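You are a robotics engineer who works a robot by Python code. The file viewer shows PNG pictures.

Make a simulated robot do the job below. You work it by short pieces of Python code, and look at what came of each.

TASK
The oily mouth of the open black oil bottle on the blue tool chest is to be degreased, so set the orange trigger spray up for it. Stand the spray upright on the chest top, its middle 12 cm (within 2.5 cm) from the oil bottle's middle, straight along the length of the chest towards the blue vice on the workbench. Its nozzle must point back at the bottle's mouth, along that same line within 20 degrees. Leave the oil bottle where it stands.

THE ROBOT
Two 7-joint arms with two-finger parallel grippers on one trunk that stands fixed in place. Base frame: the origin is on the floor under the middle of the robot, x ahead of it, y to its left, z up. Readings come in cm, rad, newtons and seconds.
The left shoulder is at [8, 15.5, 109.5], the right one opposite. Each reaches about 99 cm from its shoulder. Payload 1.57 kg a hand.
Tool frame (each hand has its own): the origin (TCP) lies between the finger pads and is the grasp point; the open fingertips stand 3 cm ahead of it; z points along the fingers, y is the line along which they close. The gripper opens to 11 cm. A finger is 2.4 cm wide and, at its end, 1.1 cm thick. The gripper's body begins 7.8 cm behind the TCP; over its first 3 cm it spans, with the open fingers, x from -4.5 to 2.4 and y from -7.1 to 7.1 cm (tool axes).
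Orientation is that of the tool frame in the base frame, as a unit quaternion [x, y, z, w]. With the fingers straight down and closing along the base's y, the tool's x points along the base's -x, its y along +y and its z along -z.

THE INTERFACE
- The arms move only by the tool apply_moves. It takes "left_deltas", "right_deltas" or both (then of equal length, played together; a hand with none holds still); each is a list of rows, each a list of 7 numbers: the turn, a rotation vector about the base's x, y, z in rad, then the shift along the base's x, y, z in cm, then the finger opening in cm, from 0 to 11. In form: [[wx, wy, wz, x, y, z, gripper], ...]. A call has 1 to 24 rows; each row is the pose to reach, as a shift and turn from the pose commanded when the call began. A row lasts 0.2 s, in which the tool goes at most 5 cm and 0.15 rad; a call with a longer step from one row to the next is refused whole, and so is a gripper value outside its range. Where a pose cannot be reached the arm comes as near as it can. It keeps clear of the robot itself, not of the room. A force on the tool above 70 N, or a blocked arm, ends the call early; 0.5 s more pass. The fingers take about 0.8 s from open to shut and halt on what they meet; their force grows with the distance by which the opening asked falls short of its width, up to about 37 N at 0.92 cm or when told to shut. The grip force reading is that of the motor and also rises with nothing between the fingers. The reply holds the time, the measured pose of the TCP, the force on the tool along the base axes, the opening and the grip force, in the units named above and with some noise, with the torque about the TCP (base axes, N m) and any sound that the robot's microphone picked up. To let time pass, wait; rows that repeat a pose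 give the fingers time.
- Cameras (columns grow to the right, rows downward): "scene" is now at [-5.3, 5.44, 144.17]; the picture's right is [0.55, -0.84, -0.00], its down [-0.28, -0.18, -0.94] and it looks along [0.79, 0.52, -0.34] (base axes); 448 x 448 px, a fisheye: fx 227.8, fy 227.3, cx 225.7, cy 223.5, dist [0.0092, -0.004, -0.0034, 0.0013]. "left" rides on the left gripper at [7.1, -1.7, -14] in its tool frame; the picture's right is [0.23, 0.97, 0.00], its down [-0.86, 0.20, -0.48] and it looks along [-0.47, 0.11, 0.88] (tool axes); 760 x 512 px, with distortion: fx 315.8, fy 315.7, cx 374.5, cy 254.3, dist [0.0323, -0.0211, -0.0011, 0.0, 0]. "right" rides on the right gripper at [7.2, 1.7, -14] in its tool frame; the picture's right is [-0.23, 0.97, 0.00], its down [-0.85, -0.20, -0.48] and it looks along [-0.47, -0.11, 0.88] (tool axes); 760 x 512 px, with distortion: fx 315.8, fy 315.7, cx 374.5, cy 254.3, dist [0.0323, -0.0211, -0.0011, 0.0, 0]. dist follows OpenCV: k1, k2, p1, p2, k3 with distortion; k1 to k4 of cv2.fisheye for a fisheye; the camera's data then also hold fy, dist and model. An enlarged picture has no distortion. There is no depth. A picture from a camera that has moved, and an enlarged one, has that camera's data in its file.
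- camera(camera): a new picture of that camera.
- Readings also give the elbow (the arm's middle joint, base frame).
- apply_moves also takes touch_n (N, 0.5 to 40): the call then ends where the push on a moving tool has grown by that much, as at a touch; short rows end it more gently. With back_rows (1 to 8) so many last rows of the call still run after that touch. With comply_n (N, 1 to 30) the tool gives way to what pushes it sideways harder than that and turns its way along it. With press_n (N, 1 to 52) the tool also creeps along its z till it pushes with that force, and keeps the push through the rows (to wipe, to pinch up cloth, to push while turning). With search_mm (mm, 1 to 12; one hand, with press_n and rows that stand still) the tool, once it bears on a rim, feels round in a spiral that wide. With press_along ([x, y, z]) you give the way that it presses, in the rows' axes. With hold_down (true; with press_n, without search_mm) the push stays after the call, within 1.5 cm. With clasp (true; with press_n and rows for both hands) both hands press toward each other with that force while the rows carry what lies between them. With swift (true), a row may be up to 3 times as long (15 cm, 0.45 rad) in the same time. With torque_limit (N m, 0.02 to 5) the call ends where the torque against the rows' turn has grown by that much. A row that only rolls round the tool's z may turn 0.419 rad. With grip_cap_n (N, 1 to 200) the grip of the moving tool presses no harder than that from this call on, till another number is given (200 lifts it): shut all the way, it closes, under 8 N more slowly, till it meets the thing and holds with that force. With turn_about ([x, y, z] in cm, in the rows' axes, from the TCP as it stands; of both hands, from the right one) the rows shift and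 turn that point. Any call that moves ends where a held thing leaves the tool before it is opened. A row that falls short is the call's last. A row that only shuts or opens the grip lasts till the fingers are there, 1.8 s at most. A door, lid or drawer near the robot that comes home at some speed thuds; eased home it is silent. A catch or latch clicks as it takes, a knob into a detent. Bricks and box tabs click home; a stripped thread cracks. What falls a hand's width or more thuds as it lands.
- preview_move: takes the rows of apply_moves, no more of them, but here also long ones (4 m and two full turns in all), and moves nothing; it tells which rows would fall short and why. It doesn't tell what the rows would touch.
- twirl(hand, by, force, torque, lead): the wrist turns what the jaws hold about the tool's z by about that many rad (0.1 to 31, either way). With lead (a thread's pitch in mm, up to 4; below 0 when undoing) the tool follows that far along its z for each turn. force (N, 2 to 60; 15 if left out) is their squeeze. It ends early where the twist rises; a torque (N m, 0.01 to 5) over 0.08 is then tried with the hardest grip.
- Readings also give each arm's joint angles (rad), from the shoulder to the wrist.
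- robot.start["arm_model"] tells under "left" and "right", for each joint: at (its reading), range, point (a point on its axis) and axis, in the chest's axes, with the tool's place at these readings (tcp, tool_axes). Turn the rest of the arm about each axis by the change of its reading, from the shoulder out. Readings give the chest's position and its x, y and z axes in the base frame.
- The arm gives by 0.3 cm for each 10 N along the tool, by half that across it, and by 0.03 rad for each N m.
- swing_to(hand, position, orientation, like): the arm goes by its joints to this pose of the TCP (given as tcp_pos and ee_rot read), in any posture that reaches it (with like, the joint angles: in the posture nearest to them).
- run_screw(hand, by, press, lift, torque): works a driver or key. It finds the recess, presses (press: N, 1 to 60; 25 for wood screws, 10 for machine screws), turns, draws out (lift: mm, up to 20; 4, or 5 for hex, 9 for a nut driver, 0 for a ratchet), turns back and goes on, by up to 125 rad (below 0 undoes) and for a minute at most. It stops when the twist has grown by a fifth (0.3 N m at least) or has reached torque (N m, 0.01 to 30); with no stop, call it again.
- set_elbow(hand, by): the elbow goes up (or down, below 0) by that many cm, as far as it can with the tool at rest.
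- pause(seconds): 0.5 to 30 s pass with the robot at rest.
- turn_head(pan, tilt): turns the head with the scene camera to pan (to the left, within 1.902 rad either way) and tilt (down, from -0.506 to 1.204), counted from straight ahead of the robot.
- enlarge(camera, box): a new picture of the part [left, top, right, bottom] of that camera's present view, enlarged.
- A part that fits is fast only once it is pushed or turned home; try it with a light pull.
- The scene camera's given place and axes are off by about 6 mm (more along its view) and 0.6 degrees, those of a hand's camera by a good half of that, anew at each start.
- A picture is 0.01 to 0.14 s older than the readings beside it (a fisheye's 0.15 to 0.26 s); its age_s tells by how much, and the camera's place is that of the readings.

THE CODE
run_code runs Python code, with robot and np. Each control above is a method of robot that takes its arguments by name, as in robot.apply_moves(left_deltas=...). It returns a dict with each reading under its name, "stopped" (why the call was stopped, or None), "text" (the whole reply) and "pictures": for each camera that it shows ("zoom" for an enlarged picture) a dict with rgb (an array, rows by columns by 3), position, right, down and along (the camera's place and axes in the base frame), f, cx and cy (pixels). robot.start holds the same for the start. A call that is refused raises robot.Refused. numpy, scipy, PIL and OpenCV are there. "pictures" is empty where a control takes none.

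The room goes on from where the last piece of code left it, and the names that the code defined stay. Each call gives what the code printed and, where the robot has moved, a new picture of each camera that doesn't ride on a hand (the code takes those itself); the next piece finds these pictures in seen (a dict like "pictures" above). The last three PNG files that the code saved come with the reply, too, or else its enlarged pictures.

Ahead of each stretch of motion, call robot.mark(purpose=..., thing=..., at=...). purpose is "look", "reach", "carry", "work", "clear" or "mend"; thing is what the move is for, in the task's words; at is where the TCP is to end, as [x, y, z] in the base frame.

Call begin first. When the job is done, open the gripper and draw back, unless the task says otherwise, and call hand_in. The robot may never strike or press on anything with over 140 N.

Request:
begin()

```text
The code runs in /workdir/runs/start0.
clock: 0.0
left_tcp_pos: [57.16, 26.57, 122.9]
left_ee_rot: [0.0, 1.0, 0.0, 0.0]
left_force: [0.1, 0.7, 0.0]
left_torque: [0.05, -0.01, 0.01]
left_grip_width: 11.01
left_gripper_force: 0.1
left_joint angles: [0.087, 0.269, -0.016, 1.347, -0.155, 1.508, -0.094]
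left_elbow: [21.77, 22.8, 145.65]
right_tcp_pos: [55.51, -13.98, 123.88]
right_ee_rot: [0.0, 1.0, -0.001, -0.001]
right_force: [0.8, -0.2, 0.3]
right_torque: [0.01, 0.01, -0.01]
right_grip_width: 11.0
right_gripper_force: 0.0
right_joint angles: [-0.164, 0.232, -0.005, 1.424, -0.157, 1.508, 0.171]
right_elbow: [20.6, -19.51, 146.57]
chest position: [8.31, 0.03, 109.56]
chest axes: [[1.0, 0.0002, -0.003], [-0.0002, 1.0, -0.0003], [0.003, 0.0003, 1.0]]
head pan, tilt: [0.579, 0.34]
at 0 s; pictures: scene
```

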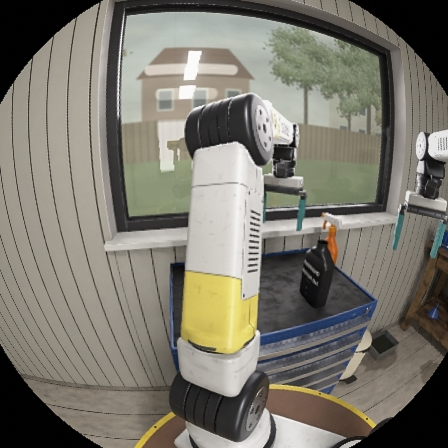

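```python
from PIL import Image
import cv2
def save(p,name,scale=1):
    im=Image.fromarray(p['rgb'])
    if scale!=1: im=im.resize((int(im.width*scale),int(im.height*scale)),Image.LANCZOS)
    im.save(name)
def info(p):
    return {k:v for k,v in p.items() if k!='rgb'}
print({k:v for k,v in robot.start.items() if k not in('pictures',)})
L0=robot.camera(camera='left')['pictures']['left']; R0=robot.camera(camera='right')['pictures']['right']
S0=robot.start['pictures']['scene']
print(info(L0),info(R0),info(S0))
save(L0,'l.png');save(R0,'r.png')
Z0=robot.enlarge(camera='scene',box=[270,190,400,320])['pictures']['zoom'];save(Z0,'z.png');print(info(Z0))
```

```text
{'stopped': None, 'text': 'clock: 0.0\nleft_tcp_pos: [57.16, 26.57, 122.9]\nleft_ee_rot: [0.0, 1.0, 0.0, 0.0]\nleft_force: [0.1, 0.7, 0.0]\nleft_torque: [0.05, -0.01, 0.01]\nleft_grip_width: 11.01\nleft_gripper_force: 0.1\nleft_joint angles: [0.087, 0.269, -0.016, 1.347, -0.155, 1.508, -0.094]\nleft_elbow: [21.77, 22.8, 145.65]\nright_tcp_pos: [55.51, -13.98, 123.88]\nright_ee_rot: [0.0, 1.0, -0.001, -0.001]\nright_force: [0.8, -0.2, 0.3]\nright_torque: [0.01, 0.01, -0.01]\nright_grip_width: 11.0\nright_gripper_force: 0.0\nright_joint angles: [-0.164, 0.232, -0.005, 1.424, -0.157, 1.508, 0.171]\nright_elbow: [20.6, -19.51, 146.57]\nchest position: [8.31, 0.03, 109.56]\nchest axes: [[1.0, 0.0002, -0.003], [-0.0002, 1.0, -0.0003], [0.003, 0.0003, 1.0]]\nhead pan, tilt: [0.579, 0.34]', 'clock': 0.0, 'left_tcp_pos': [57.16, 26.57, 122.9], 'left_ee_rot': [0.0, 1.0, 0.0, 0.0], 'left_force': [0.1, 0.7, 0.0], 'left_torque': [0.05, -0.01, 0.01], 'left_grip_width': 11.01, 'left_gripper_force': 0.1, 'left_joint angles': [0.087, 0.269, -0.016, 1.347, -0.155, 1.508, -0.094], 'left_elbow': [21.77, 22.8, 145.65], 'right_tcp_pos':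 [55.51, -13.98, 123.88], 'right_ee_rot': [0.0, 1.0, -0.001, -0.001], 'right_force': [0.8, -0.2, 0.3], 'right_torque': [0.01, 0.01, -0.01], 'right_grip_width': 11.0, 'right_gripper_force': 0.0, 'right_joint angles': [-0.164, 0.232, -0.005, 1.424, -0.157, 1.508, 0.171], 'right_elbow': [20.6, -19.51, 146.57], 'chest position': [8.31, 0.03, 109.56], 'chest axes': [[1.0, 0.0002, -0.003], [-0.0002, 1.0, -0.0003], [0.003, 0.0003, 1.0]], 'head pan, tilt': [0.579, 0.34], 'arm_model': {'left': {'at': [0.08779, 0.26808, -0.01571, 1.34792, -0.15516, 1.50762, -0.09442], 'range': [[-2.25147, 2.25147], [-1.46608, 2.05949], [-2.56563, 2.56563], [0.03491, 2.56563], [-2.86234, 2.86234], [-2.00713, 2.00713], [-3.00197, 3.00197]], 'point': [[-0.29, 13.09, -14.77], [-0.33, 15.47, 0.04], [2.74, 17.54, 11.21], [13.6, 22.6, 36.21], [24.83, 24.27, 39.36], [48.33, 26.49, 38.0], [48.37, 26.5, 31.0]], 'axis': [[-0.003, 0.159, 0.9873], [-0.0871, 0.9835, -0.1587], [-0.2609, -0.1763, -0.9491], [-0.1021, 0.9827, -0.1544], [-0.9939, -0.0942, 0.0578], [-0.0944, 0.9955, -0.0001], [-0.0053, -0.0004, 1.0]], 'slides': [False, False, False, False, False, False, False], 'tcp': [48.46, 26.5, 13.7], 'tool_axes': [[-1.0, -0.0001, -0.0053], [-0.0002, 1.0, 0.0004], [0.0053, 0.0004, -1.0]]}, 'right': {'at': [-0.16493, 0.2323, -0.00524, 1.42489, -0.15743, 1.50866, 0.17104], 'range': [[-2.25147, 2.25147], [-1.46608, 2.05949], [-2.56563, 2.56563], [0.03491, 2.56563], [-2.86234, 2.86234], [-2.00713, 2.00713], [-3.00197, 3.00197]], 'point': [[-0.29, -13.13, -14.78], [-0.33, -15.53, 0.03], [2.31, -16.92, 11.41], [12.17, -19.43, 37.2], [23.43, -18.09, 40.37], [46.7, -14.06, 39.02], [46.74, -14.06, 32.02]], 'axis': [[0.003, 0.1596, -0.9872], [-0.1646, 0.9738, 0.1569], [0.2243, -0.118, 0.9674], [-0.1596, 0.9748, 0.1559], [0.9838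, 0.1702, -0.057], [-0.1705, 0.9854, -0.0007], [0.0051, 0.0002, -1.0]], 'slides': [False, False, False, False, False, False, False], 'tcp': [46.82, -14.06, 14.72], 'tool_axes': [[-1.0, -0.0003, -0.0051], [-0.0003, 1.0, 0.0002], [0.0051, 0.0002, -1.0]]}}}
{'position': array([ 50.04,  24.96, 136.9 ]), 'right': array([-2.269e-01,  9.740e-01,  9.000e-04]), 'down': array([0.8556, 0.1989, 0.478 ]), 'along': array([ 0.4653,  0.1093, -0.8784]), 'f': 315.8, 'cx': 374.5, 'cy': 254.3, 'fy': 315.7, 'dist': array([ 0.0323, -0.0211, -0.0011,  0.    ,  0.    ]), 'model': 'radial', 'age_s': 0.044} {'position': array([ 48.45, -12.31, 138.04]), 'right': array([ 0.2263,  0.9741, -0.0013]), 'down': array([ 0.8552, -0.198 ,  0.4791]), 'along': array([ 0.4663, -0.1096, -0.8778]), 'f': 315.8, 'cx': 374.5, 'cy': 254.3, 'fy': 315.7, 'dist': array([ 0.0323, -0.0211, -0.0011,  0.    ,  0.    ]), 'model': 'radial', 'age_s': 0.026} {'position': array([ -5.3 ,   5.44, 144.17]), 'right': array([ 0.5476, -0.8367, -0.0014]), 'down': array([-0.2816, -0.1827, -0.942 ]), 'along': array([ 0.7879,  0.5162, -0.3357]), 'f': 227.8, 'cx': 225.7, 'cy': 223.5, 'fy': 227.3, 'dist': array([ 0.0092, -0.004 , -0.0034,  0.0013]), 'model': 'fisheye', 'age_s': 0.193}
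{'position': array([ -5.3 ,   5.44, 144.17]), 'right': array([ 0.5476, -0.8367, -0.0014]), 'down': array([-0.2816, -0.1827, -0.942 ]), 'along': array([ 0.7879,  0.5162, -0.3357]), 'f': 531.8, 'cx': -105.5, 'cy': 119.8, 'age_s': 0.193}
at 0 s; pictures: l.png, r.png, z.png
```

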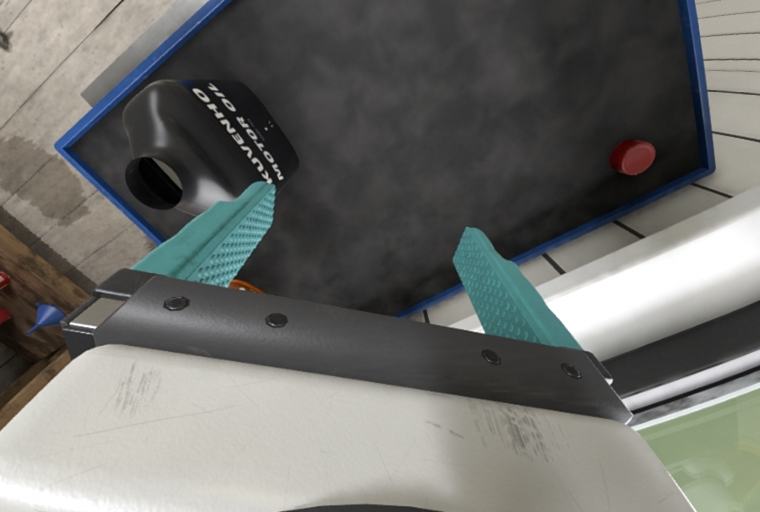

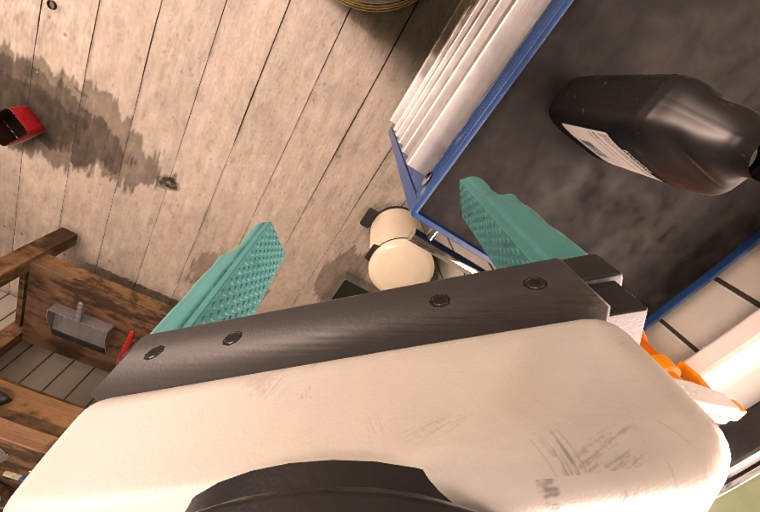

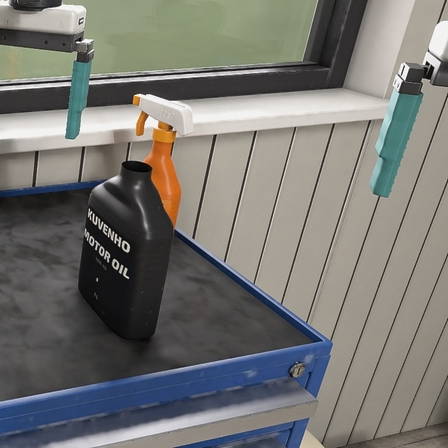

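```python
robot.mark(purpose='look',thing='blue vice on the workbench',at=[55.5,-14,123.9])
r=robot.turn_head(pan=-0.1,tilt=0.5)
S1=robot.camera(camera='scene')['pictures']['scene'];print(info(S1));save(S1,'s.png',2)
```

```text
{'position': array([ -4.  ,  -0.92, 142.6 ]), 'right': array([-9.910e-02, -9.951e-01,  5.000e-04]), 'down': array([-0.4794,  0.0472, -0.8763]), 'along': array([ 0.872 , -0.0871, -0.4817]), 'f': 227.8, 'cx': 225.7, 'cy': 223.5, 'fy': 227.3, 'dist': array([ 0.0092, -0.004 , -0.0034,  0.0013]), 'model': 'fisheye', 'age_s': 0.207}
at 1 s; pictures: scene, s.png
```

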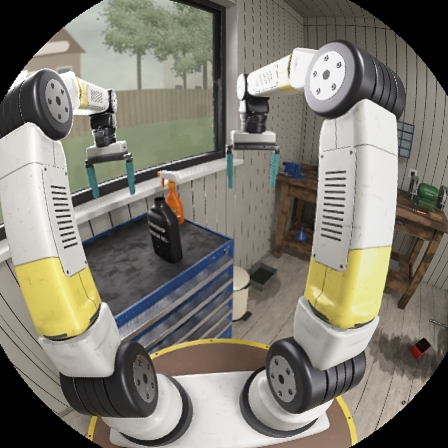

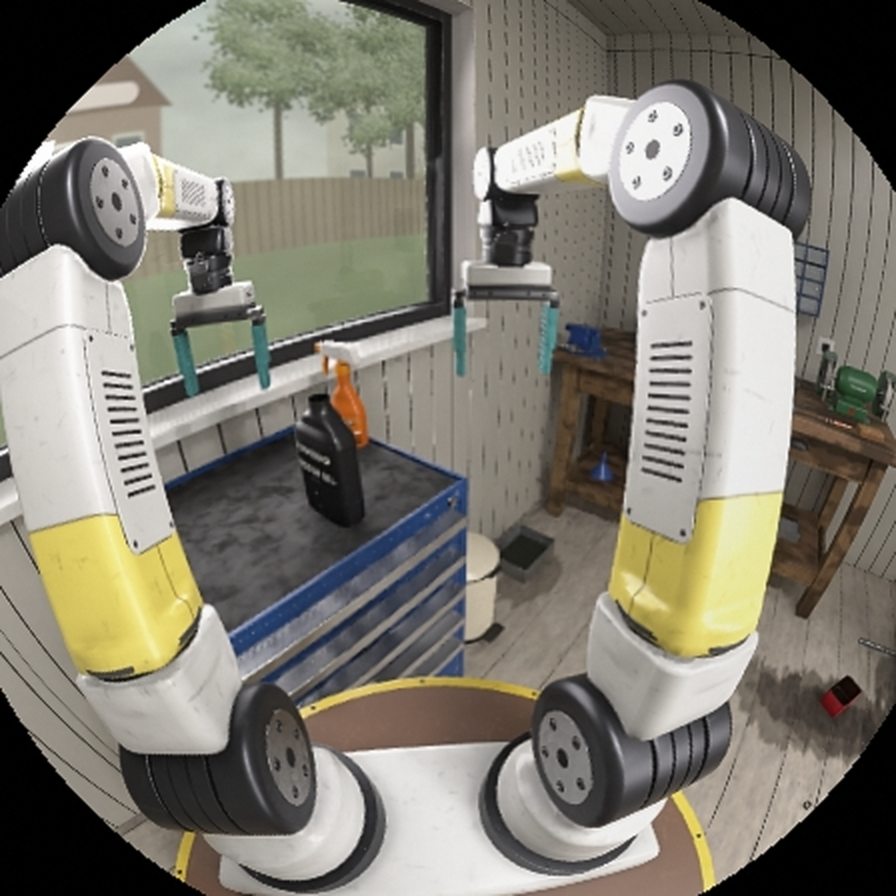

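```python
Z1=robot.enlarge(camera='scene',box=[125,160,245,280])['pictures']['zoom'];save(Z1,'z1.png',2);print(info(Z1))
Z2=robot.enlarge(camera='scene',box=[140,160,205,225])['pictures']['zoom'];save(Z2,'z2.png',2);print(info(Z2))
save(Z0,'z0.png',2)
```

```text
{'position': array([ -4.  ,  -0.92, 142.6 ]), 'right': array([-9.910e-02, -9.951e-01,  5.000e-04]), 'down': array([-0.4794,  0.0472, -0.8763]), 'along': array([ 0.872 , -0.0871, -0.4817]), 'f': 774.6, 'cx': 378.2, 'cy': 237.5, 'age_s': 0.207}
{'position': array([ -4.  ,  -0.92, 142.6 ]), 'right': array([-9.910e-02, -9.951e-01,  5.000e-04]), 'down': array([-0.4794,  0.0472, -0.8763]), 'along': array([ 0.872 , -0.0871, -0.4817]), 'f': 1425.6, 'cx': 577.9, 'cy': 433.6, 'age_s': 0.207}
at 1 s; pictures: z1.png, z2.png, z0.png
```

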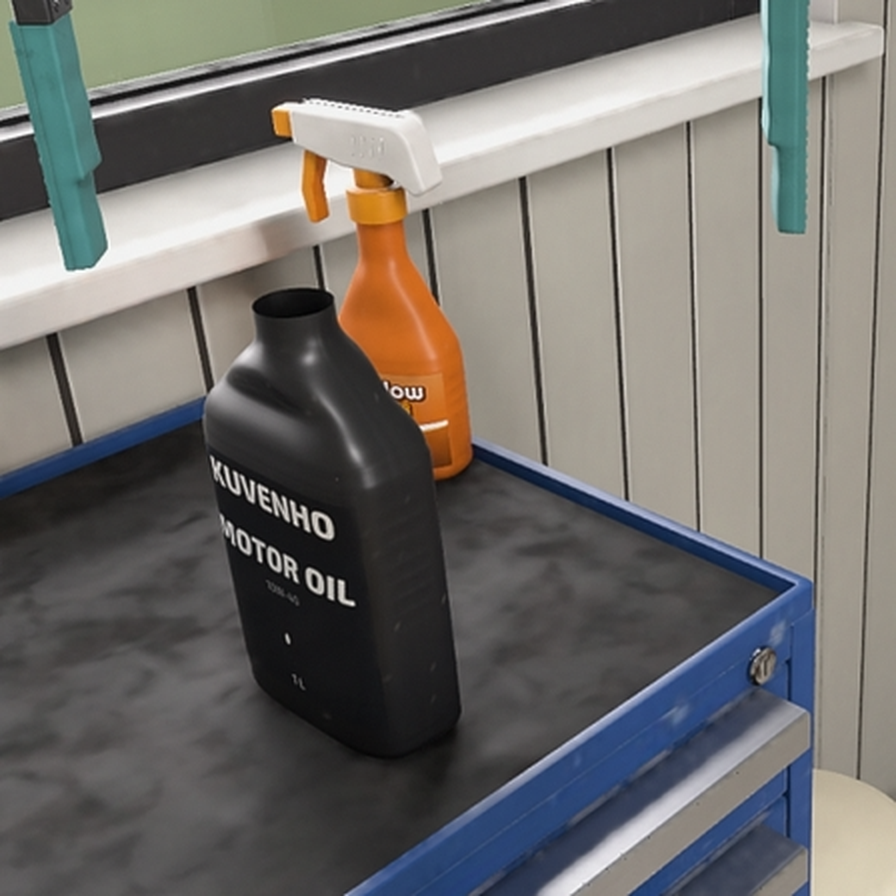

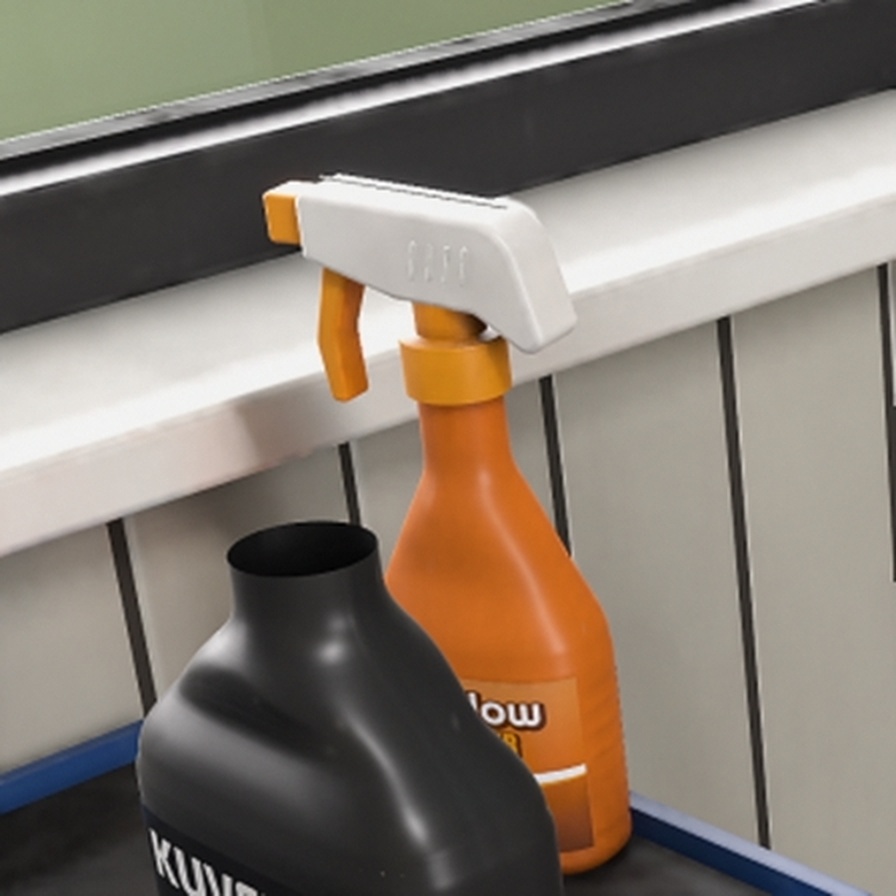

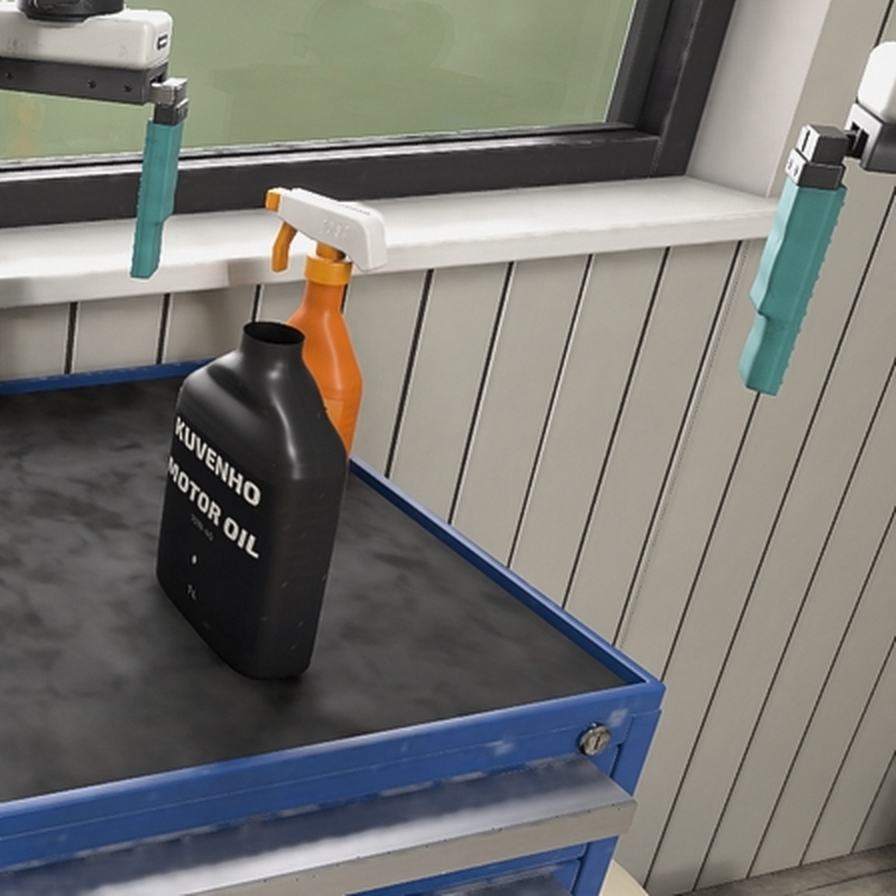

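```python
def ray(p,u,v):
    fx=p['f'];fy=p.get('fy',fx)
    K=np.array([[fx,0,p['cx']],[0,fy,p['cy']],[0,0,1.]])
    pt=np.array([[[u,v]]],float)
    m=p.get('model')
    if m=='fisheye': x,y=cv2.fisheye.undistortPoints(pt,K,np.array(p['dist'],float))[0,0]
    elif m=='radial': x,y=cv2.undistortPoints(pt,K,np.array(p['dist'],float))[0,0]
    else: x,y=(u-p['cx'])/fx,(v-p['cy'])/fy
    d=x*np.array(p['right'])+y*np.array(p['down'])+np.array(p['along'])
    return np.array(p['position'],float),d/np.linalg.norm(d)
def proj(p,X):
    X=np.atleast_2d(np.array(X,float))-p['position']
    c=np.stack([X@p['right'],X@p['down'],X@p['along']],1)
    fx=p['f'];fy=p.get('fy',fx)
    K=np.array([[fx,0,p['cx']],[0,fy,p['cy']],[0,0,1.]])
    m=p.get('model')
    if m=='fisheye': o=cv2.fisheye.projectPoints(c[None],np.zeros(3),np.zeros(3),K,np.array(p['dist'],float))[0]
    else: o=cv2.projectPoints(c,np.zeros(3),np.zeros(3),K,np.array(p['dist'],float) if m else np.zeros(5))[0]
    return o.reshape(-1,2)
def tri(*rs):
    A=np.zeros((3,3));b=np.zeros(3)
    for o,d in rs:
        M=np.eye(3)-np.outer(d,d);A+=M;b+=M@o
    X=np.linalg.solve(A,b)
    return X.round(2),[round(float(np.linalg.norm(np.cross(X-o,d))),2) for o,d in rs]
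def onz(r,z):
    o,d=r;return (o+d*(z-o[2])/d[2]).round(2)
def r2(p,u,v,s=2): return ray(p,(u+.5)/s-.5,(v+.5)/s-.5)
ZL=robot.enlarge(camera='left',box=[30,50,330,310])['pictures']['zoom'];save(ZL,'zl.png',2);print(info(ZL),ZL['rgb'].shape)
ZR=robot.enlarge(camera='right',box=[380,0,760,280])['pictures']['zoom'];save(ZR,'zr.png',2);print(info(ZR),ZR['rgb'].shape)
ZR2=robot.enlarge(camera='right',box=[600,300,760,450])['pictures']['zoom'];save(ZR2,'zr2.png',1);print(info(ZR2),ZR2['rgb'].shape)
```

```text
{'position': array([ 50.09,  24.86, 136.84]), 'right': array([-0.2284,  0.9736,  0.001 ]), 'down': array([0.8557, 0.2003, 0.4772]), 'along': array([ 0.4643,  0.1099, -0.8788]), 'f': 621.3, 'cx': 762.5, 'cy': 401.3, 'age_s': 0.025} (511, 760, 3)
{'position': array([ 48.42, -12.33, 138.06]), 'right': array([ 0.2263,  0.9741, -0.0018]), 'down': array([ 0.8556, -0.1979,  0.4783]), 'along': array([ 0.4655, -0.1098, -0.8782]), 'f': 558.3, 'cx': 45.6, 'cy': 464.4, 'age_s': 0.041} (511, 760, 3)
{'position': array([ 48.42, -12.33, 138.06]), 'right': array([ 0.2263,  0.9741, -0.0018]), 'down': array([ 0.8556, -0.1979,  0.4783]), 'along': array([ 0.4655, -0.1098, -0.8782]), 'f': 1042.9, 'cx': -574.2, 'cy': -150.0, 'age_s': 0.041} (511, 760, 3)
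at 1 s; pictures: zl.png, zr.png, zr2.png
```

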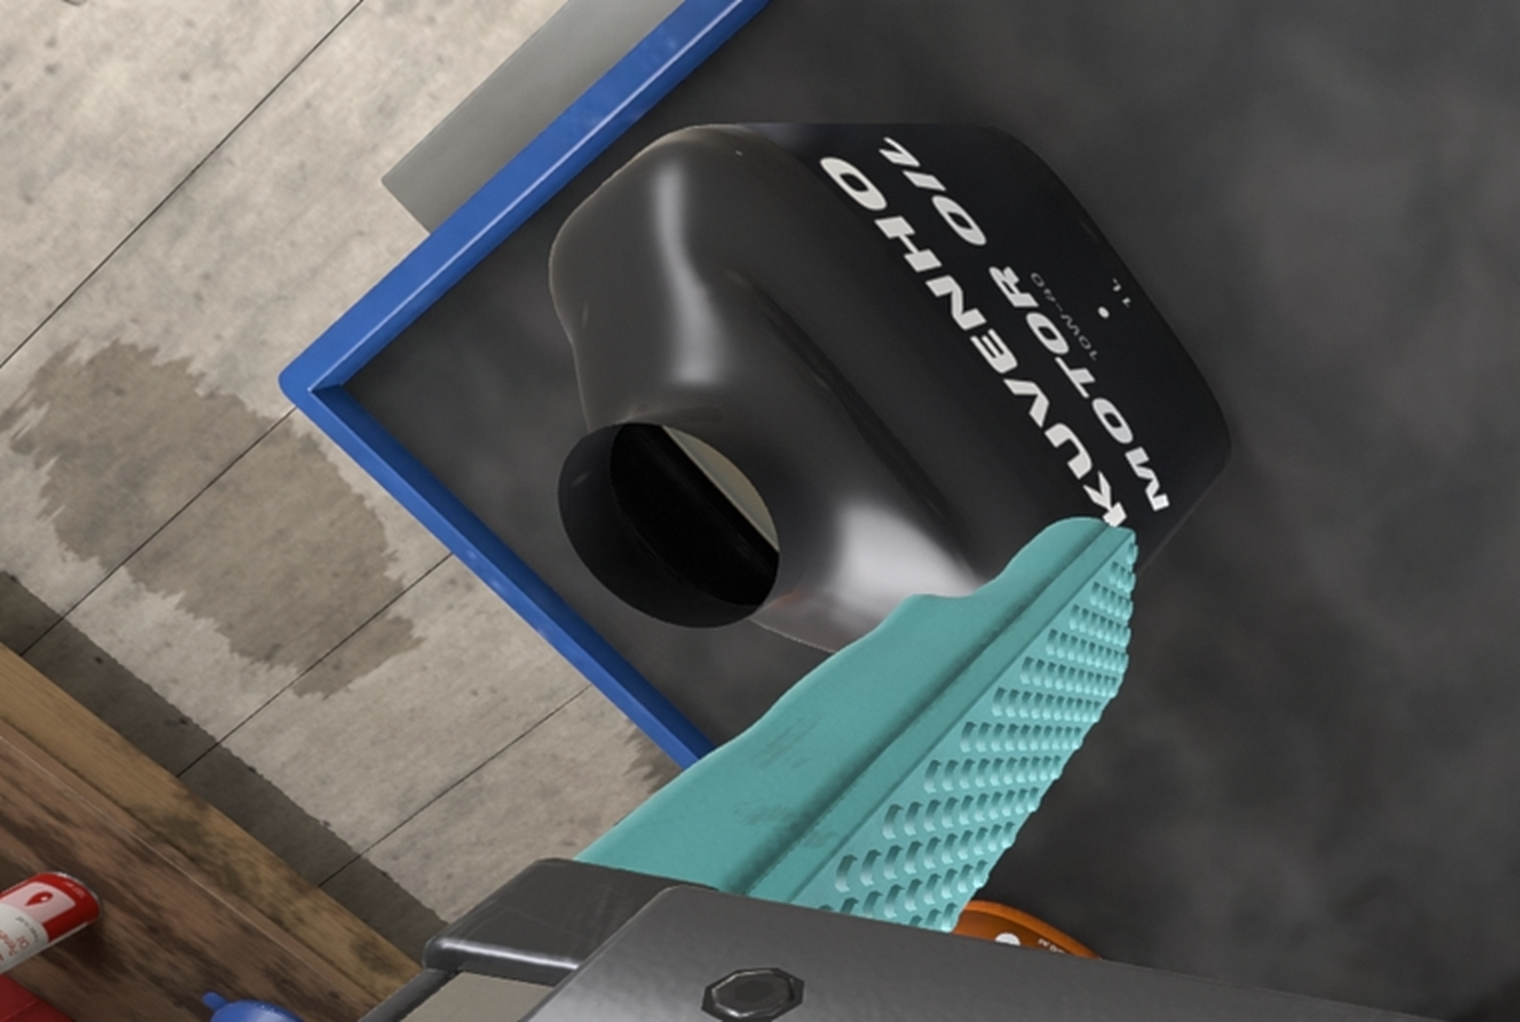

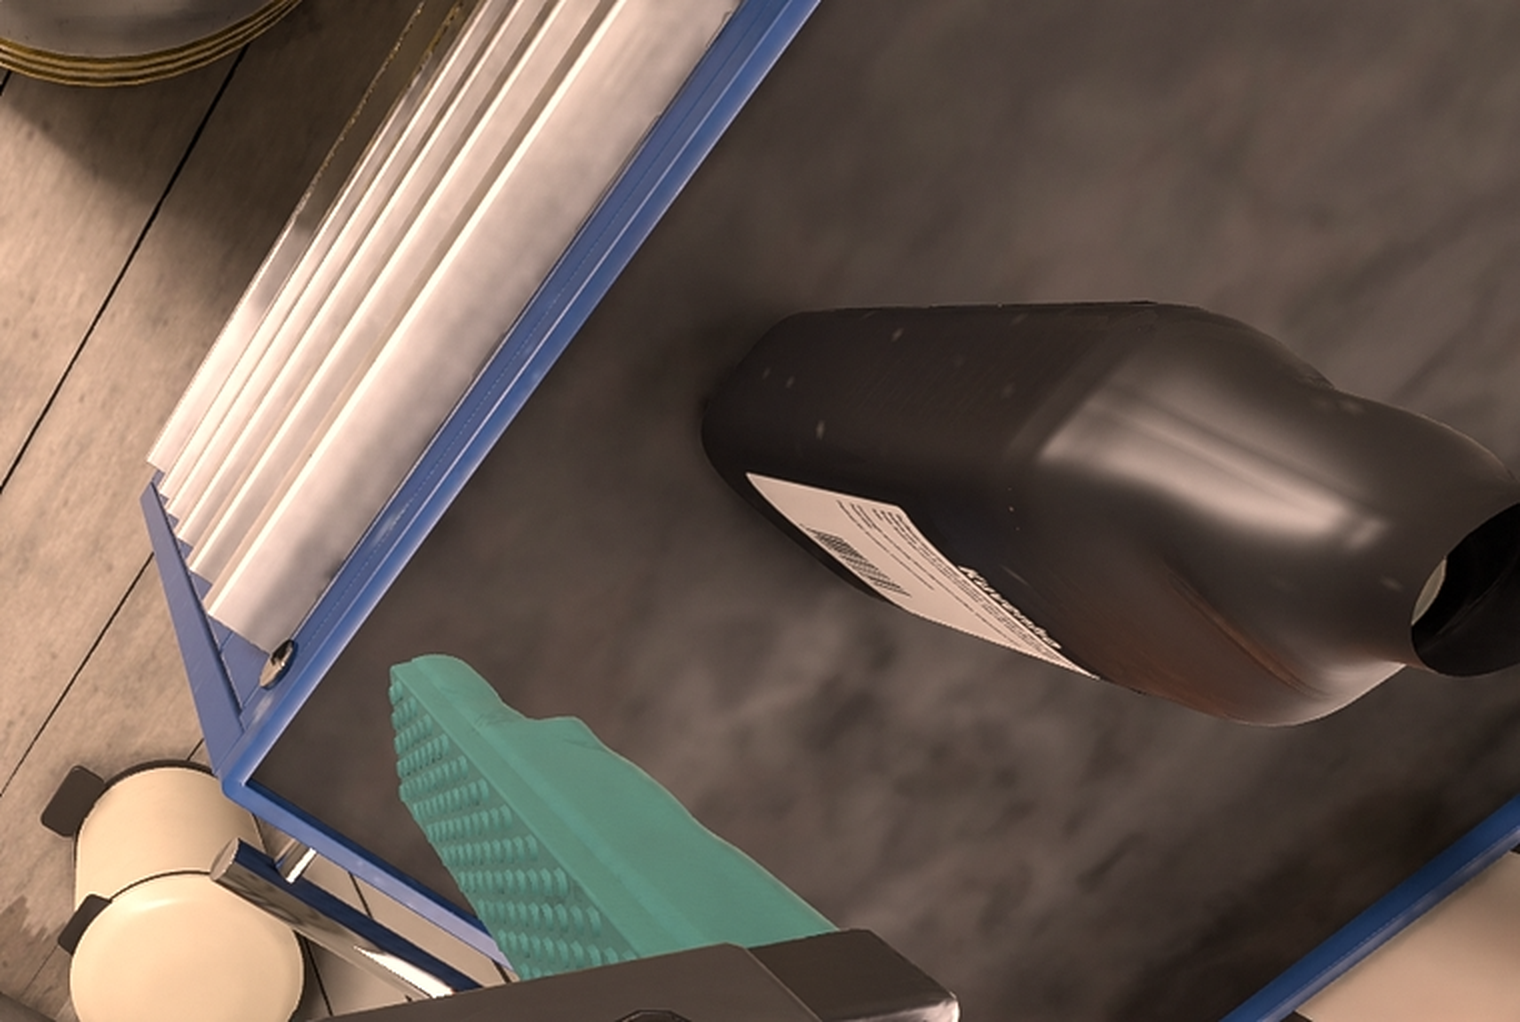

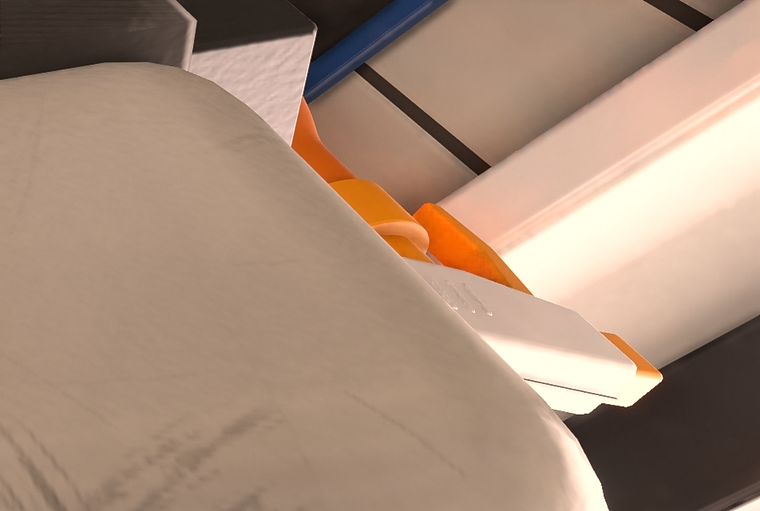

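```python
print('corner rim top inner',tri(r2(ZL,307,389),r2(ZR,240,786),r2(Z1,802,582),r2(Z0,653,682)))
print('corner floor',tri(r2(ZL,344,385),r2(Z1,779,592),r2(Z0,630,686)))
print('mouth',tri(r2(ZL,668,525),r2(Z1,293,303),r2(Z2,302,548),r2(Z0,274,333)))
print('mouth',tri(r2(ZL,668,525),r2(Z1,293,303),r2(ZR,1525,585)))
print('nozzle tip top near',tri(ray(ZR2,662,377),r2(Z2,264,195)), tri(ray(ZR2,662,377),r2(Z0,266,192)))
print('trigger tip',tri(ray(ZR2,425,207),r2(Z2,346,398)), tri(ray(ZR2,425,207),r2(Z0,278,270)))
print('white front top near',tri(ray(ZR2,636,368),r2(Z2,296,196)))
print('grooves',tri(ray(ZR2,463,298),r2(Z2,438,262)),tri(ray(ZR2,463,298),r2(Z0,335,228)))
print('rear',tri(r2(Z2,533,352),r2(Z0,364,270)))
print('collar',tri(r2(Z2,456,370),r2(Z0,328,272)),tri(r2(Z2,456,370),r2(Z0,328,272),ray(ZR2,372,222)))
print('drop',tri(r2(ZL,1103,312),r2(Z1,288,639),r2(Z0,194,559)))
```

```text
corner rim top inner (array([ 65.39, -10.06,  97.56]), [0.34, 0.46, 0.24, 0.49])
corner floor (array([65.13, -8.84, 97.28]), [0.1, 0.18, 0.17])
mouth (array([ 58.69,  12.75, 117.46]), [0.19, 0.19, 0.17, 0.33])
mouth (array([ 58.7 ,  12.57, 117.08]), [0.11, 0.28, 0.28])
nozzle tip top near (array([ 85.4 ,  17.72, 118.11]), [0.31, 0.31]) (array([ 86.13,  18.34, 117.97]), [0.55, 0.55])
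trigger tip (array([ 84.71,  15.93, 111.73]), [0.34, 0.34]) (array([ 85.04,  16.25, 111.81]), [0.64, 0.64])
white front top near (array([ 84.42,  16.56, 118.31]), [0.32, 0.32])
grooves (array([ 81.79,  12.16, 117.  ]), [0.22, 0.22]) (array([ 82.14,  12.48, 117.1 ]), [0.53, 0.53])
rear (array([ 89.46,  10.67, 111.99]), [0.2, 0.2])
collar (array([ 89.33,  13.26, 111.4 ]), [0.11, 0.11]) (array([ 82.64,  12.41, 113.53]), [0.15, 0.4, 0.31])
drop (array([ 56.82,  14.97, 101.77]), [0.04, 0.31, 0.31])
at 1 s; pictures: none, as the robot has not moved
```

```python
zr=97.6
for n,a,b in [('front ZL',r2(ZL,307,389),r2(ZL,733,0)),('front ZR',r2(ZR,240,786),r2(ZR,815,0)),('front Z1',r2(Z1,802,582),r2(Z1,352,895)),('front Z0',r2(Z0,653,682),r2(Z0,0,806)),
  ('side ZL',r2(ZL,307,389),r2(ZL,700,760)),('side ZR',r2(ZR,240,786),r2(ZR,478,922)),('side Z1',r2(Z1,802,582),r2(Z1,472,441)),('side Z0',r2(Z0,653,682),r2(Z0,352,458)),
  ('back L0',ray(L0,712,172),ray(L0,400,317)),('left L0',ray(L0,712,172),ray(L0,692,0)),('back Z1',r2(Z1,0,474),r2(Z1,204,400)),('back ZR',r2(ZR,1250,1021),r2(ZR,1519,817))]:
    A=onz(a,zr);B=onz(b,zr);print(n,A,B,np.degrees(np.arctan2(*(B-A)[[1,0]])).round(1))
def ortho(p,z,x0=35,x1=100,y0=-20,y1=45,s=12):
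    xs=np.arange(x1,x0,-1/s);ys=np.arange(y1,y0,-1/s)
    X,Y=np.meshgrid(xs,ys,indexing='ij')
    uv=proj(p,np.stack([X.ravel(),Y.ravel(),np.full(X.size,z)],1)).reshape(*X.shape,2).astype(np.float32)
    im=cv2.remap(p['rgb'],uv[...,0],uv[...,1],cv2.INTER_CUBIC)
    im=(255*(im/255.)**0.6).astype(np.uint8)
    for x in range(int(np.ceil(x0/5)*5),x1,5):
        r=int((x1-x)*s);cv2.line(im,(0,r),(im.shape[1],r),(0,255,0),1);cv2.putText(im,str(x),(0,r),0,.5,(255,255,0))
    for y in range(int(np.ceil(y0/5)*5),y1,5):
        c=int((y1-y)*s);cv2.line(im,(c,0),(c,im.shape[0]),(0,255,0),1);cv2.putText(im,str(y),(c,12),0,.5,(255,255,0))
    return im
for n,p in [('o1',Z1),('o2',ZL),('o3',ZR)]:
    Image.fromarray(ortho(p,96.3,40,100,-15,35,15)).save(n+'.png')
```

```text
front ZL [65.32 -9.57 97.6 ] [51.97  3.7  97.6 ] 135.2
front ZR [ 65.03 -10.39  97.6 ] [45.25  9.39 97.6 ] 135.0
front Z1 [ 65.43 -10.29  97.6 ] [44.06 10.7  97.6 ] 135.5
front Z0 [66.04 -9.84 97.6 ] [36.22 19.54 97.6 ] 135.4
side ZL [65.32 -9.57 97.6 ] [75.77  1.04 97.6 ] 45.4
side ZR [ 65.03 -10.39  97.6 ] [73.11 -1.85 97.6 ] 46.6
side Z1 [ 65.43 -10.29  97.6 ] [83.7   8.31 97.6 ] 45.5
side Z0 [66.04 -9.84 97.6 ] [84.41  8.63 97.6 ] 45.2
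back L0 [50.24 67.77 97.6 ] [80.98 36.36 97.6 ] -45.6
left L0 [50.24 67.77 97.6 ] [35.94 53.94 97.6 ] -136.0
back Z1 [82.14 36.4  97.6 ] [91.37 26.31 97.6 ] -47.5
back ZR [85.5  30.23 97.6 ] [77.56 38.01 97.6 ] 135.6
at 1 s; pictures: o1.png, o2.png, o3.png
```

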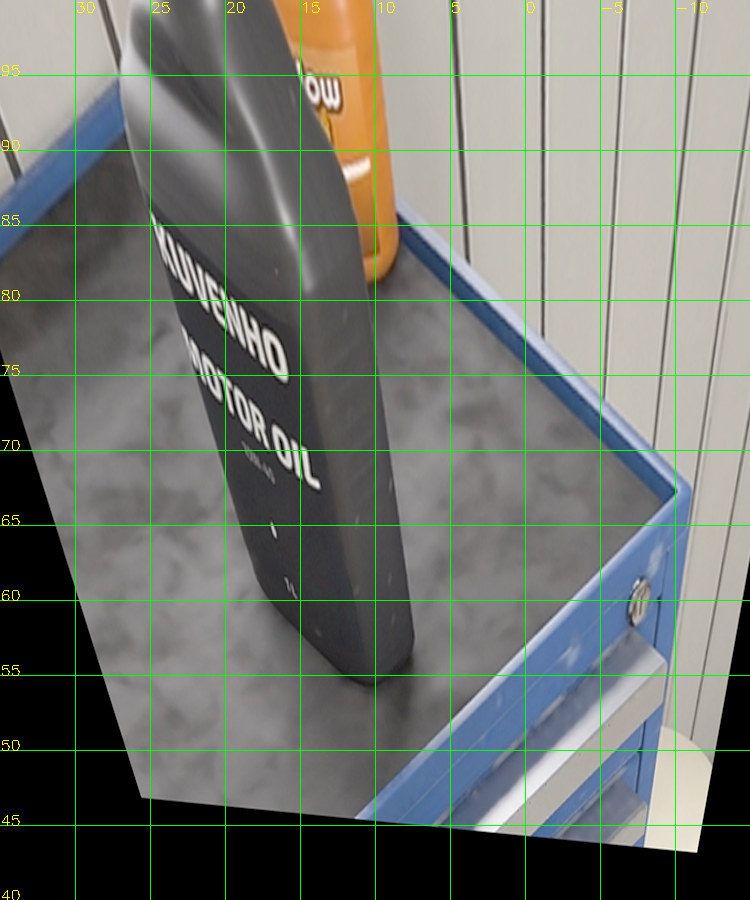

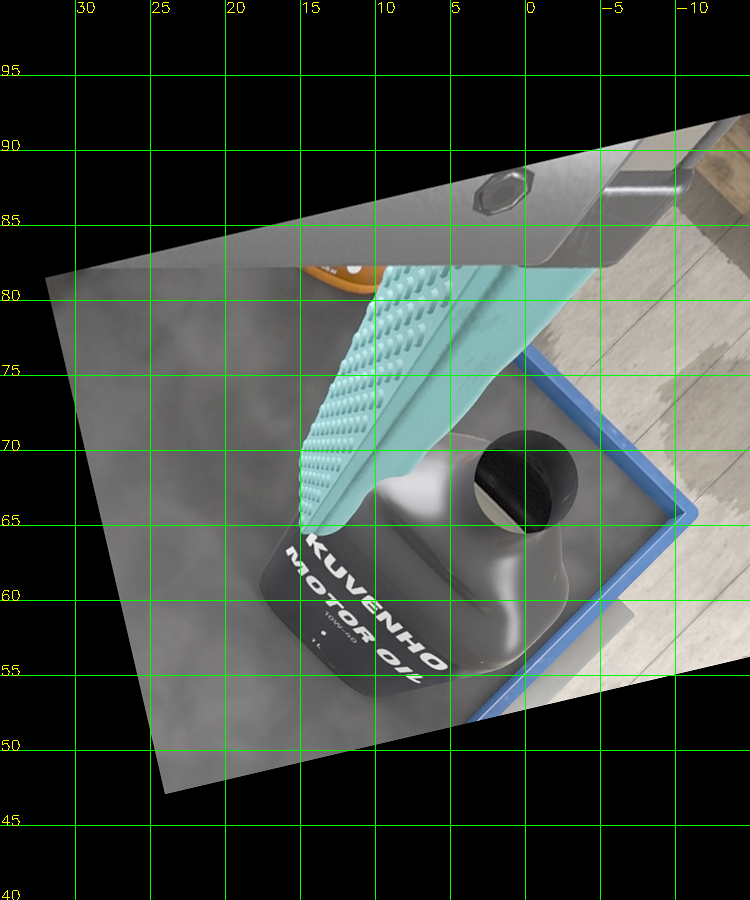

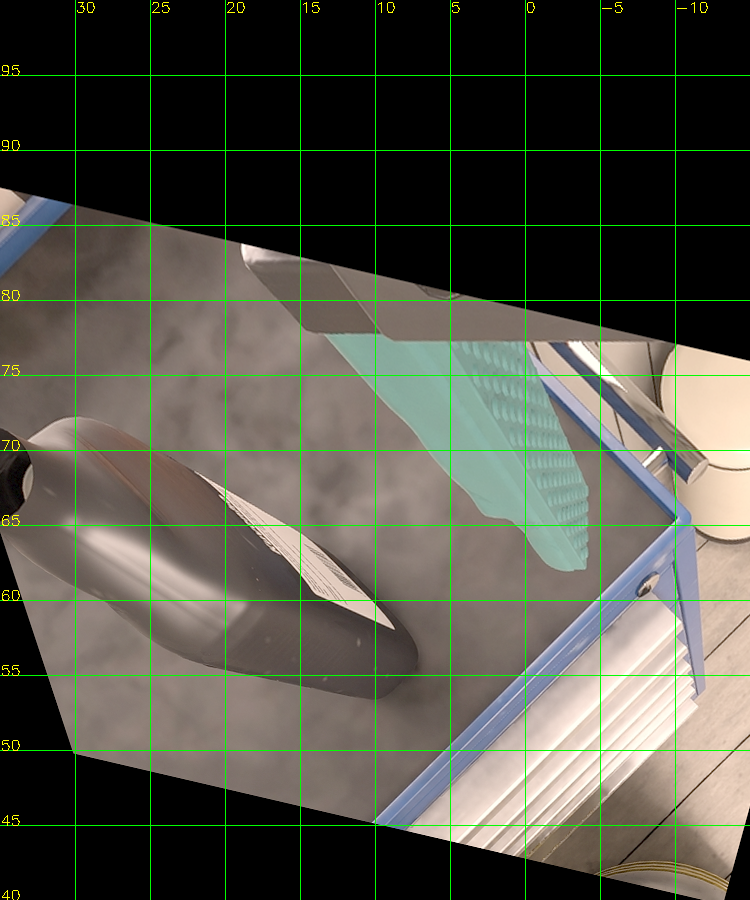

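```python
from scipy.spatial.transform import Rotation as Rot, Slerp
def onplane(r,P,n):
    o,d=r;return o+d*((np.array(P)-o)@n)/(d@n)
C=np.array([82.9,11.8,0]);a=np.radians(60);fw=np.array([np.cos(a),np.sin(a),0]);nn=np.array([-fw[1],fw[0],0])
for n,(u,v) in dict(collartop=(455,340),collarbot=(458,392),neckbot=(467,460),tailbot=(545,345),tailrear=(565,320),toprear=(515,203),nozzle=(272,215),trigtipback=(360,392),trigmidback=(352,330),trigtop=(356,285),shoulder=(492,630)).items():
    X=onplane(r2(Z2,u,v),C,nn);print(n,X.round(1),((X-C)@fw).round(2))
for z in [96.3,100,105,108,110,112,114]: print(z,(proj(Z2,[82.9,11.8,z])*2).round(0),(proj(Z0,[82.9,11.8,z])*2).round(0))
def toolR(az,tilt):
    az=np.radians(az);t=np.radians(tilt)
    z=np.array([np.cos(az)*np.cos(t),np.sin(az)*np.cos(t),-np.sin(t)]);y=np.array([-np.sin(az),np.cos(az),0])
    return Rot.from_matrix(np.stack([np.cross(y,z),y,z],1))
cur=robot.camera(camera='right')
P0=np.array(cur['right_tcp_pos']);Q0=Rot.from_quat(cur['right_ee_rot'])
def row(P,Q,g,P0,Q0): return list((Q*Q0.inv()).as_rotvec())+list(np.array(P)-P0)+[g]
way=[([68,-2,119],toolR(32,35)),([74,6,113.5],toolR(32,12)),([82,11.2,111.8],toolR(32,12)),([82,11.2,115],toolR(32,12)),([74,7,115],toolR(70,12)),([67.4,3.2,115],toolR(107,12)),([67.4,3.2,111.8],toolR(107,12)),([70,-6,114],toolR(107,12))]
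pv=robot.preview_move(right_deltas=[row(P,Q,8,P0,Q0) for P,Q in way]);print(pv['text'])
```

```text
collartop [ 83.2  12.3 114.3] 0.53
collarbot [ 83.2  12.4 112.6] 0.66
neckbot [ 83.2  12.3 110.4] 0.63
tailbot [ 81.5   9.3 114.6] -2.86
tailrear [ 81.1   8.6 115.5] -3.7
toprear [ 81.7   9.8 118.9] -2.32
nozzle [ 86.4  17.9 117.5] 7.04
trigtipback [ 85.2  15.7 112.1] 4.54
trigmidback [ 85.2  15.7 114.1] 4.51
trigtop [ 85.   15.4 115.6] 4.11
shoulder [ 83.1  12.2 104.5] 0.46
96.3 [[530. 853.]] [[304. 468.]]
100 [[518. 756.]] [[312. 429.]]
105 [[502. 618.]] [[322. 375.]]
108 [[491. 532.]] [[328. 341.]]
110 [[484. 473.]] [[332. 318.]]
112 [[477. 413.]] [[337. 294.]]
114 [[470. 351.]] [[341. 271.]]
Traceback (most recent call last):
  File "code7", line 14, in <module>
    P0=np.array(cur['right_tcp_pos']);Q0=Rot.from_quat(cur['right_ee_rot'])
                ~~~^^^^^^^^^^^^^^^^^
KeyError: 'right_tcp_pos'
at 1 s; pictures: none, as the robot has not moved
```

```python
cur=r
P0=np.array(cur['right_tcp_pos']);Q0=Rot.from_quat(cur['right_ee_rot'])
def row(P,Q,g,P0,Q0): return [float(v) for v in list((Q*Q0.inv()).as_rotvec())+list(np.array(P)-P0)+[g]]
way=[([66,-4,120],toolR(25,40)),([74,6,113.5],toolR(32,12)),([82,11.7,111.8],toolR(32,12)),([82,11.7,115],toolR(32,12)),([74,7,115],toolR(70,12)),([67.4,3.2,115],toolR(107,12)),([67.4,3.2,111.8],toolR(107,12)),([70,-6,114],toolR(107,12))]
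pv=robot.preview_move(right_deltas=[row(P,Q,8,P0,Q0) for P,Q in way]);print(pv)
Z3=robot.enlarge(camera='scene',box=[205,55,325,200])['pictures']['zoom'];save(Z3,'z3.png',2)
Z4=robot.enlarge(camera='scene',box=[50,80,170,200])['pictures']['zoom'];save(Z4,'z4.png',2)
```

```text
{'stopped': None, 'text': 'every row is in reach', 'every row is in reach': '', 'pictures': {}}
at 1 s; pictures: scene, z3.png, z4.png
```

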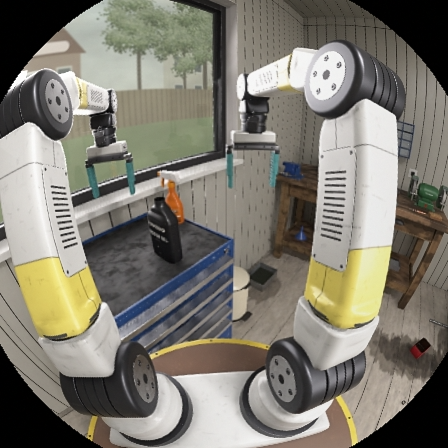

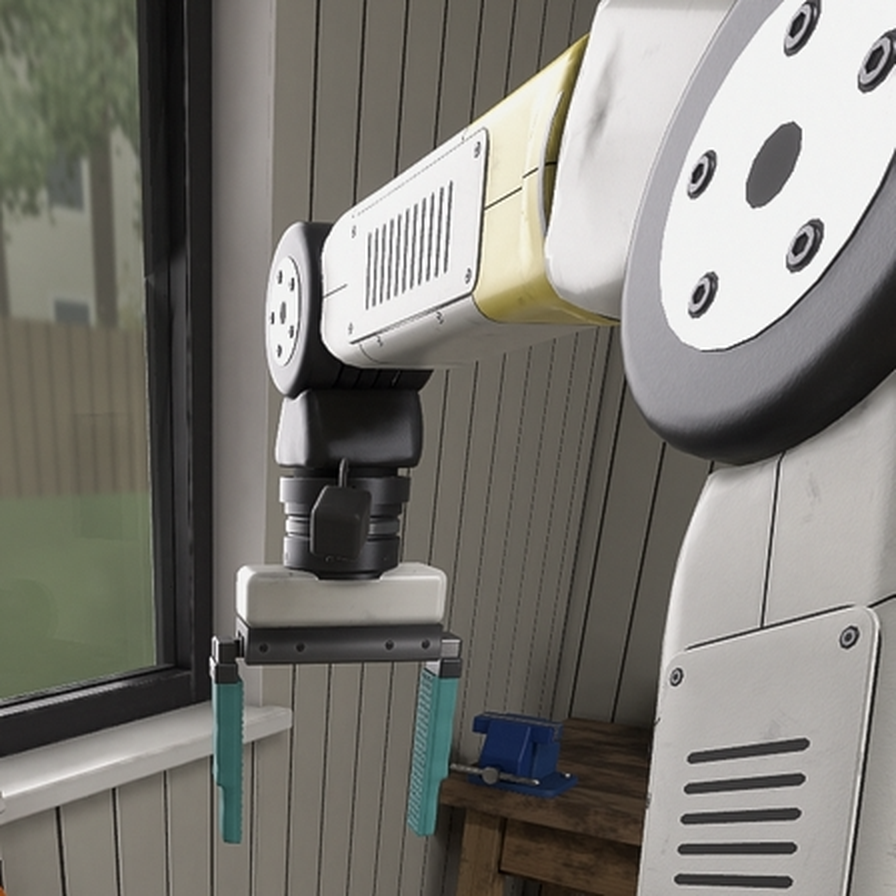

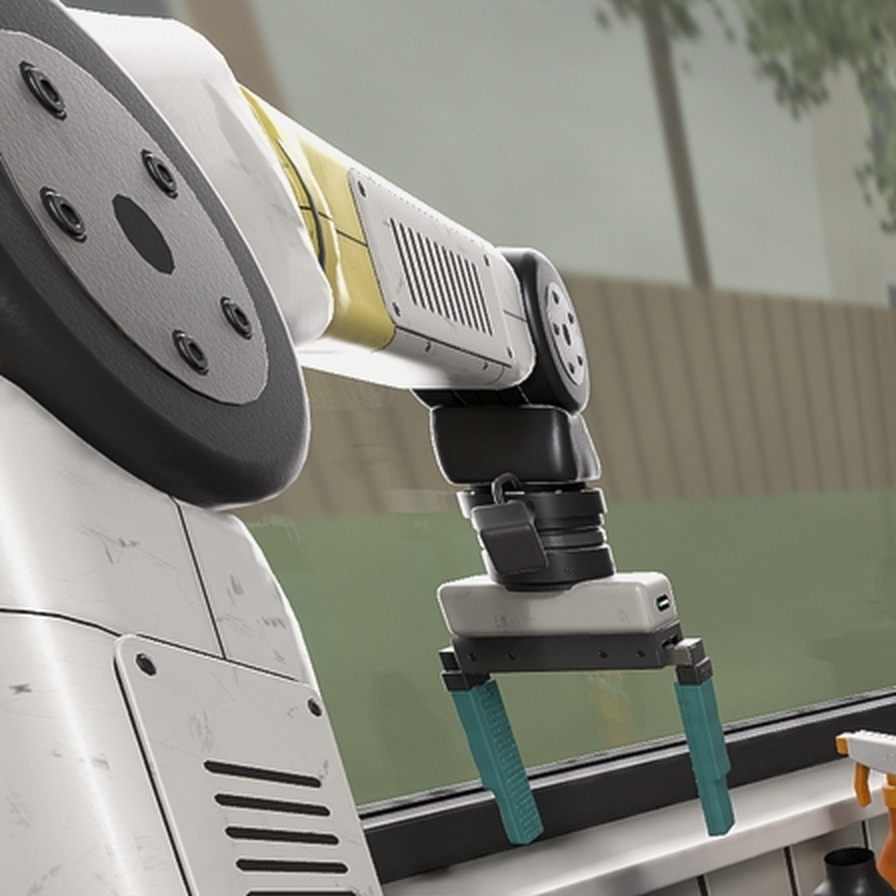

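```python
cmdP=P0.copy();cmdQ=Q0;cmdG=11.0
def path(way,step=3.0,astep=0.11,nmin=3):
    Ps=[cmdP]+[np.array(w[0],float) for w in way];Qs=[cmdQ]+[w[1] for w in way];Gs=[cmdG]+[w[2] for w in way]
    d=[max(np.linalg.norm(Ps[i+1]-Ps[i])/step,(Qs[i+1]*Qs[i].inv()).magnitude()/astep,1e-3) for i in range(len(way))]
    T=np.r_[0,np.cumsum(d)];n=min(24,max(nmin,int(np.ceil(T[-1]*1.25))))
    s=np.arange(1,n+1)/n; s=0.5*s+0.5*(3*s*s-2*s**3); t=np.clip(s*T[-1],0,T[-1])
    sl=Slerp(T,Rot.concatenate(Qs));Ps=np.array(Ps)
    return [(np.array([np.interp(k,T,Ps[:,j]) for j in range(3)]),sl(k),float(np.interp(k,T,Gs))) for k in t]
def run(poses,**kw):
    global cmdP,cmdQ,cmdG,cur
    cur=robot.apply_moves(right_deltas=[row(P,Q,g,cmdP,cmdQ) for P,Q,g in poses],**kw)
    if cur['stopped']:
        cmdP=np.array(cur['right_tcp_pos']);cmdQ=Rot.from_quat(cur['right_ee_rot']);cmdG=poses[-1][2]
    else: cmdP,cmdQ,cmdG=poses[-1]
    print('stopped',cur['stopped']);print('\n'.join(l for l in cur['text'].split('\n') if not l.startswith(('left','chest','head'))))
N=np.array([82.9,12.3,111.5]);Qg=toolR(33,12)
pre=N-10.5*Qg.apply([0,0,1])
robot.mark(purpose='reach',thing='orange trigger spray',at=pre.tolist())
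run(path([(pre,Qg,8.0)]))
R1=robot.camera(camera='right')['pictures']['right'];save(R1,'r.png',2);print(info(R1))
```

```text
stopped None
clock: 5.8
right_tcp_pos: [74.25, 6.76, 113.82]
right_ee_rot: [-0.222, 0.745, 0.181, 0.602]
right_force: [0.0, -0.4, -0.4]
right_torque: [0.0, 0.01, 0.0]
right_grip_width: 8.09
right_gripper_force: 0.0
right_joint angles: [0.368, 0.639, 0.778, 1.957, -0.187, -0.511, -0.461]
right_elbow: [33.1, -26.94, 137.86]
right joints allow a turn about the tool's z of: [5.76, -5.236]
{'position': array([ 60.61,  -0.22, 109.71]), 'right': array([-0.495 ,  0.8392,  0.2251]), 'down': array([-0.1326, -0.329 ,  0.935 ]), 'along': array([0.8587, 0.4329, 0.2741]), 'f': 315.8, 'cx': 374.5, 'cy': 254.3, 'fy': 315.7, 'dist': array([ 0.0323, -0.0211, -0.0011,  0.    ,  0.    ]), 'model': 'radial', 'age_s': 0.028}
at 6 s; pictures: scene, r.png
```

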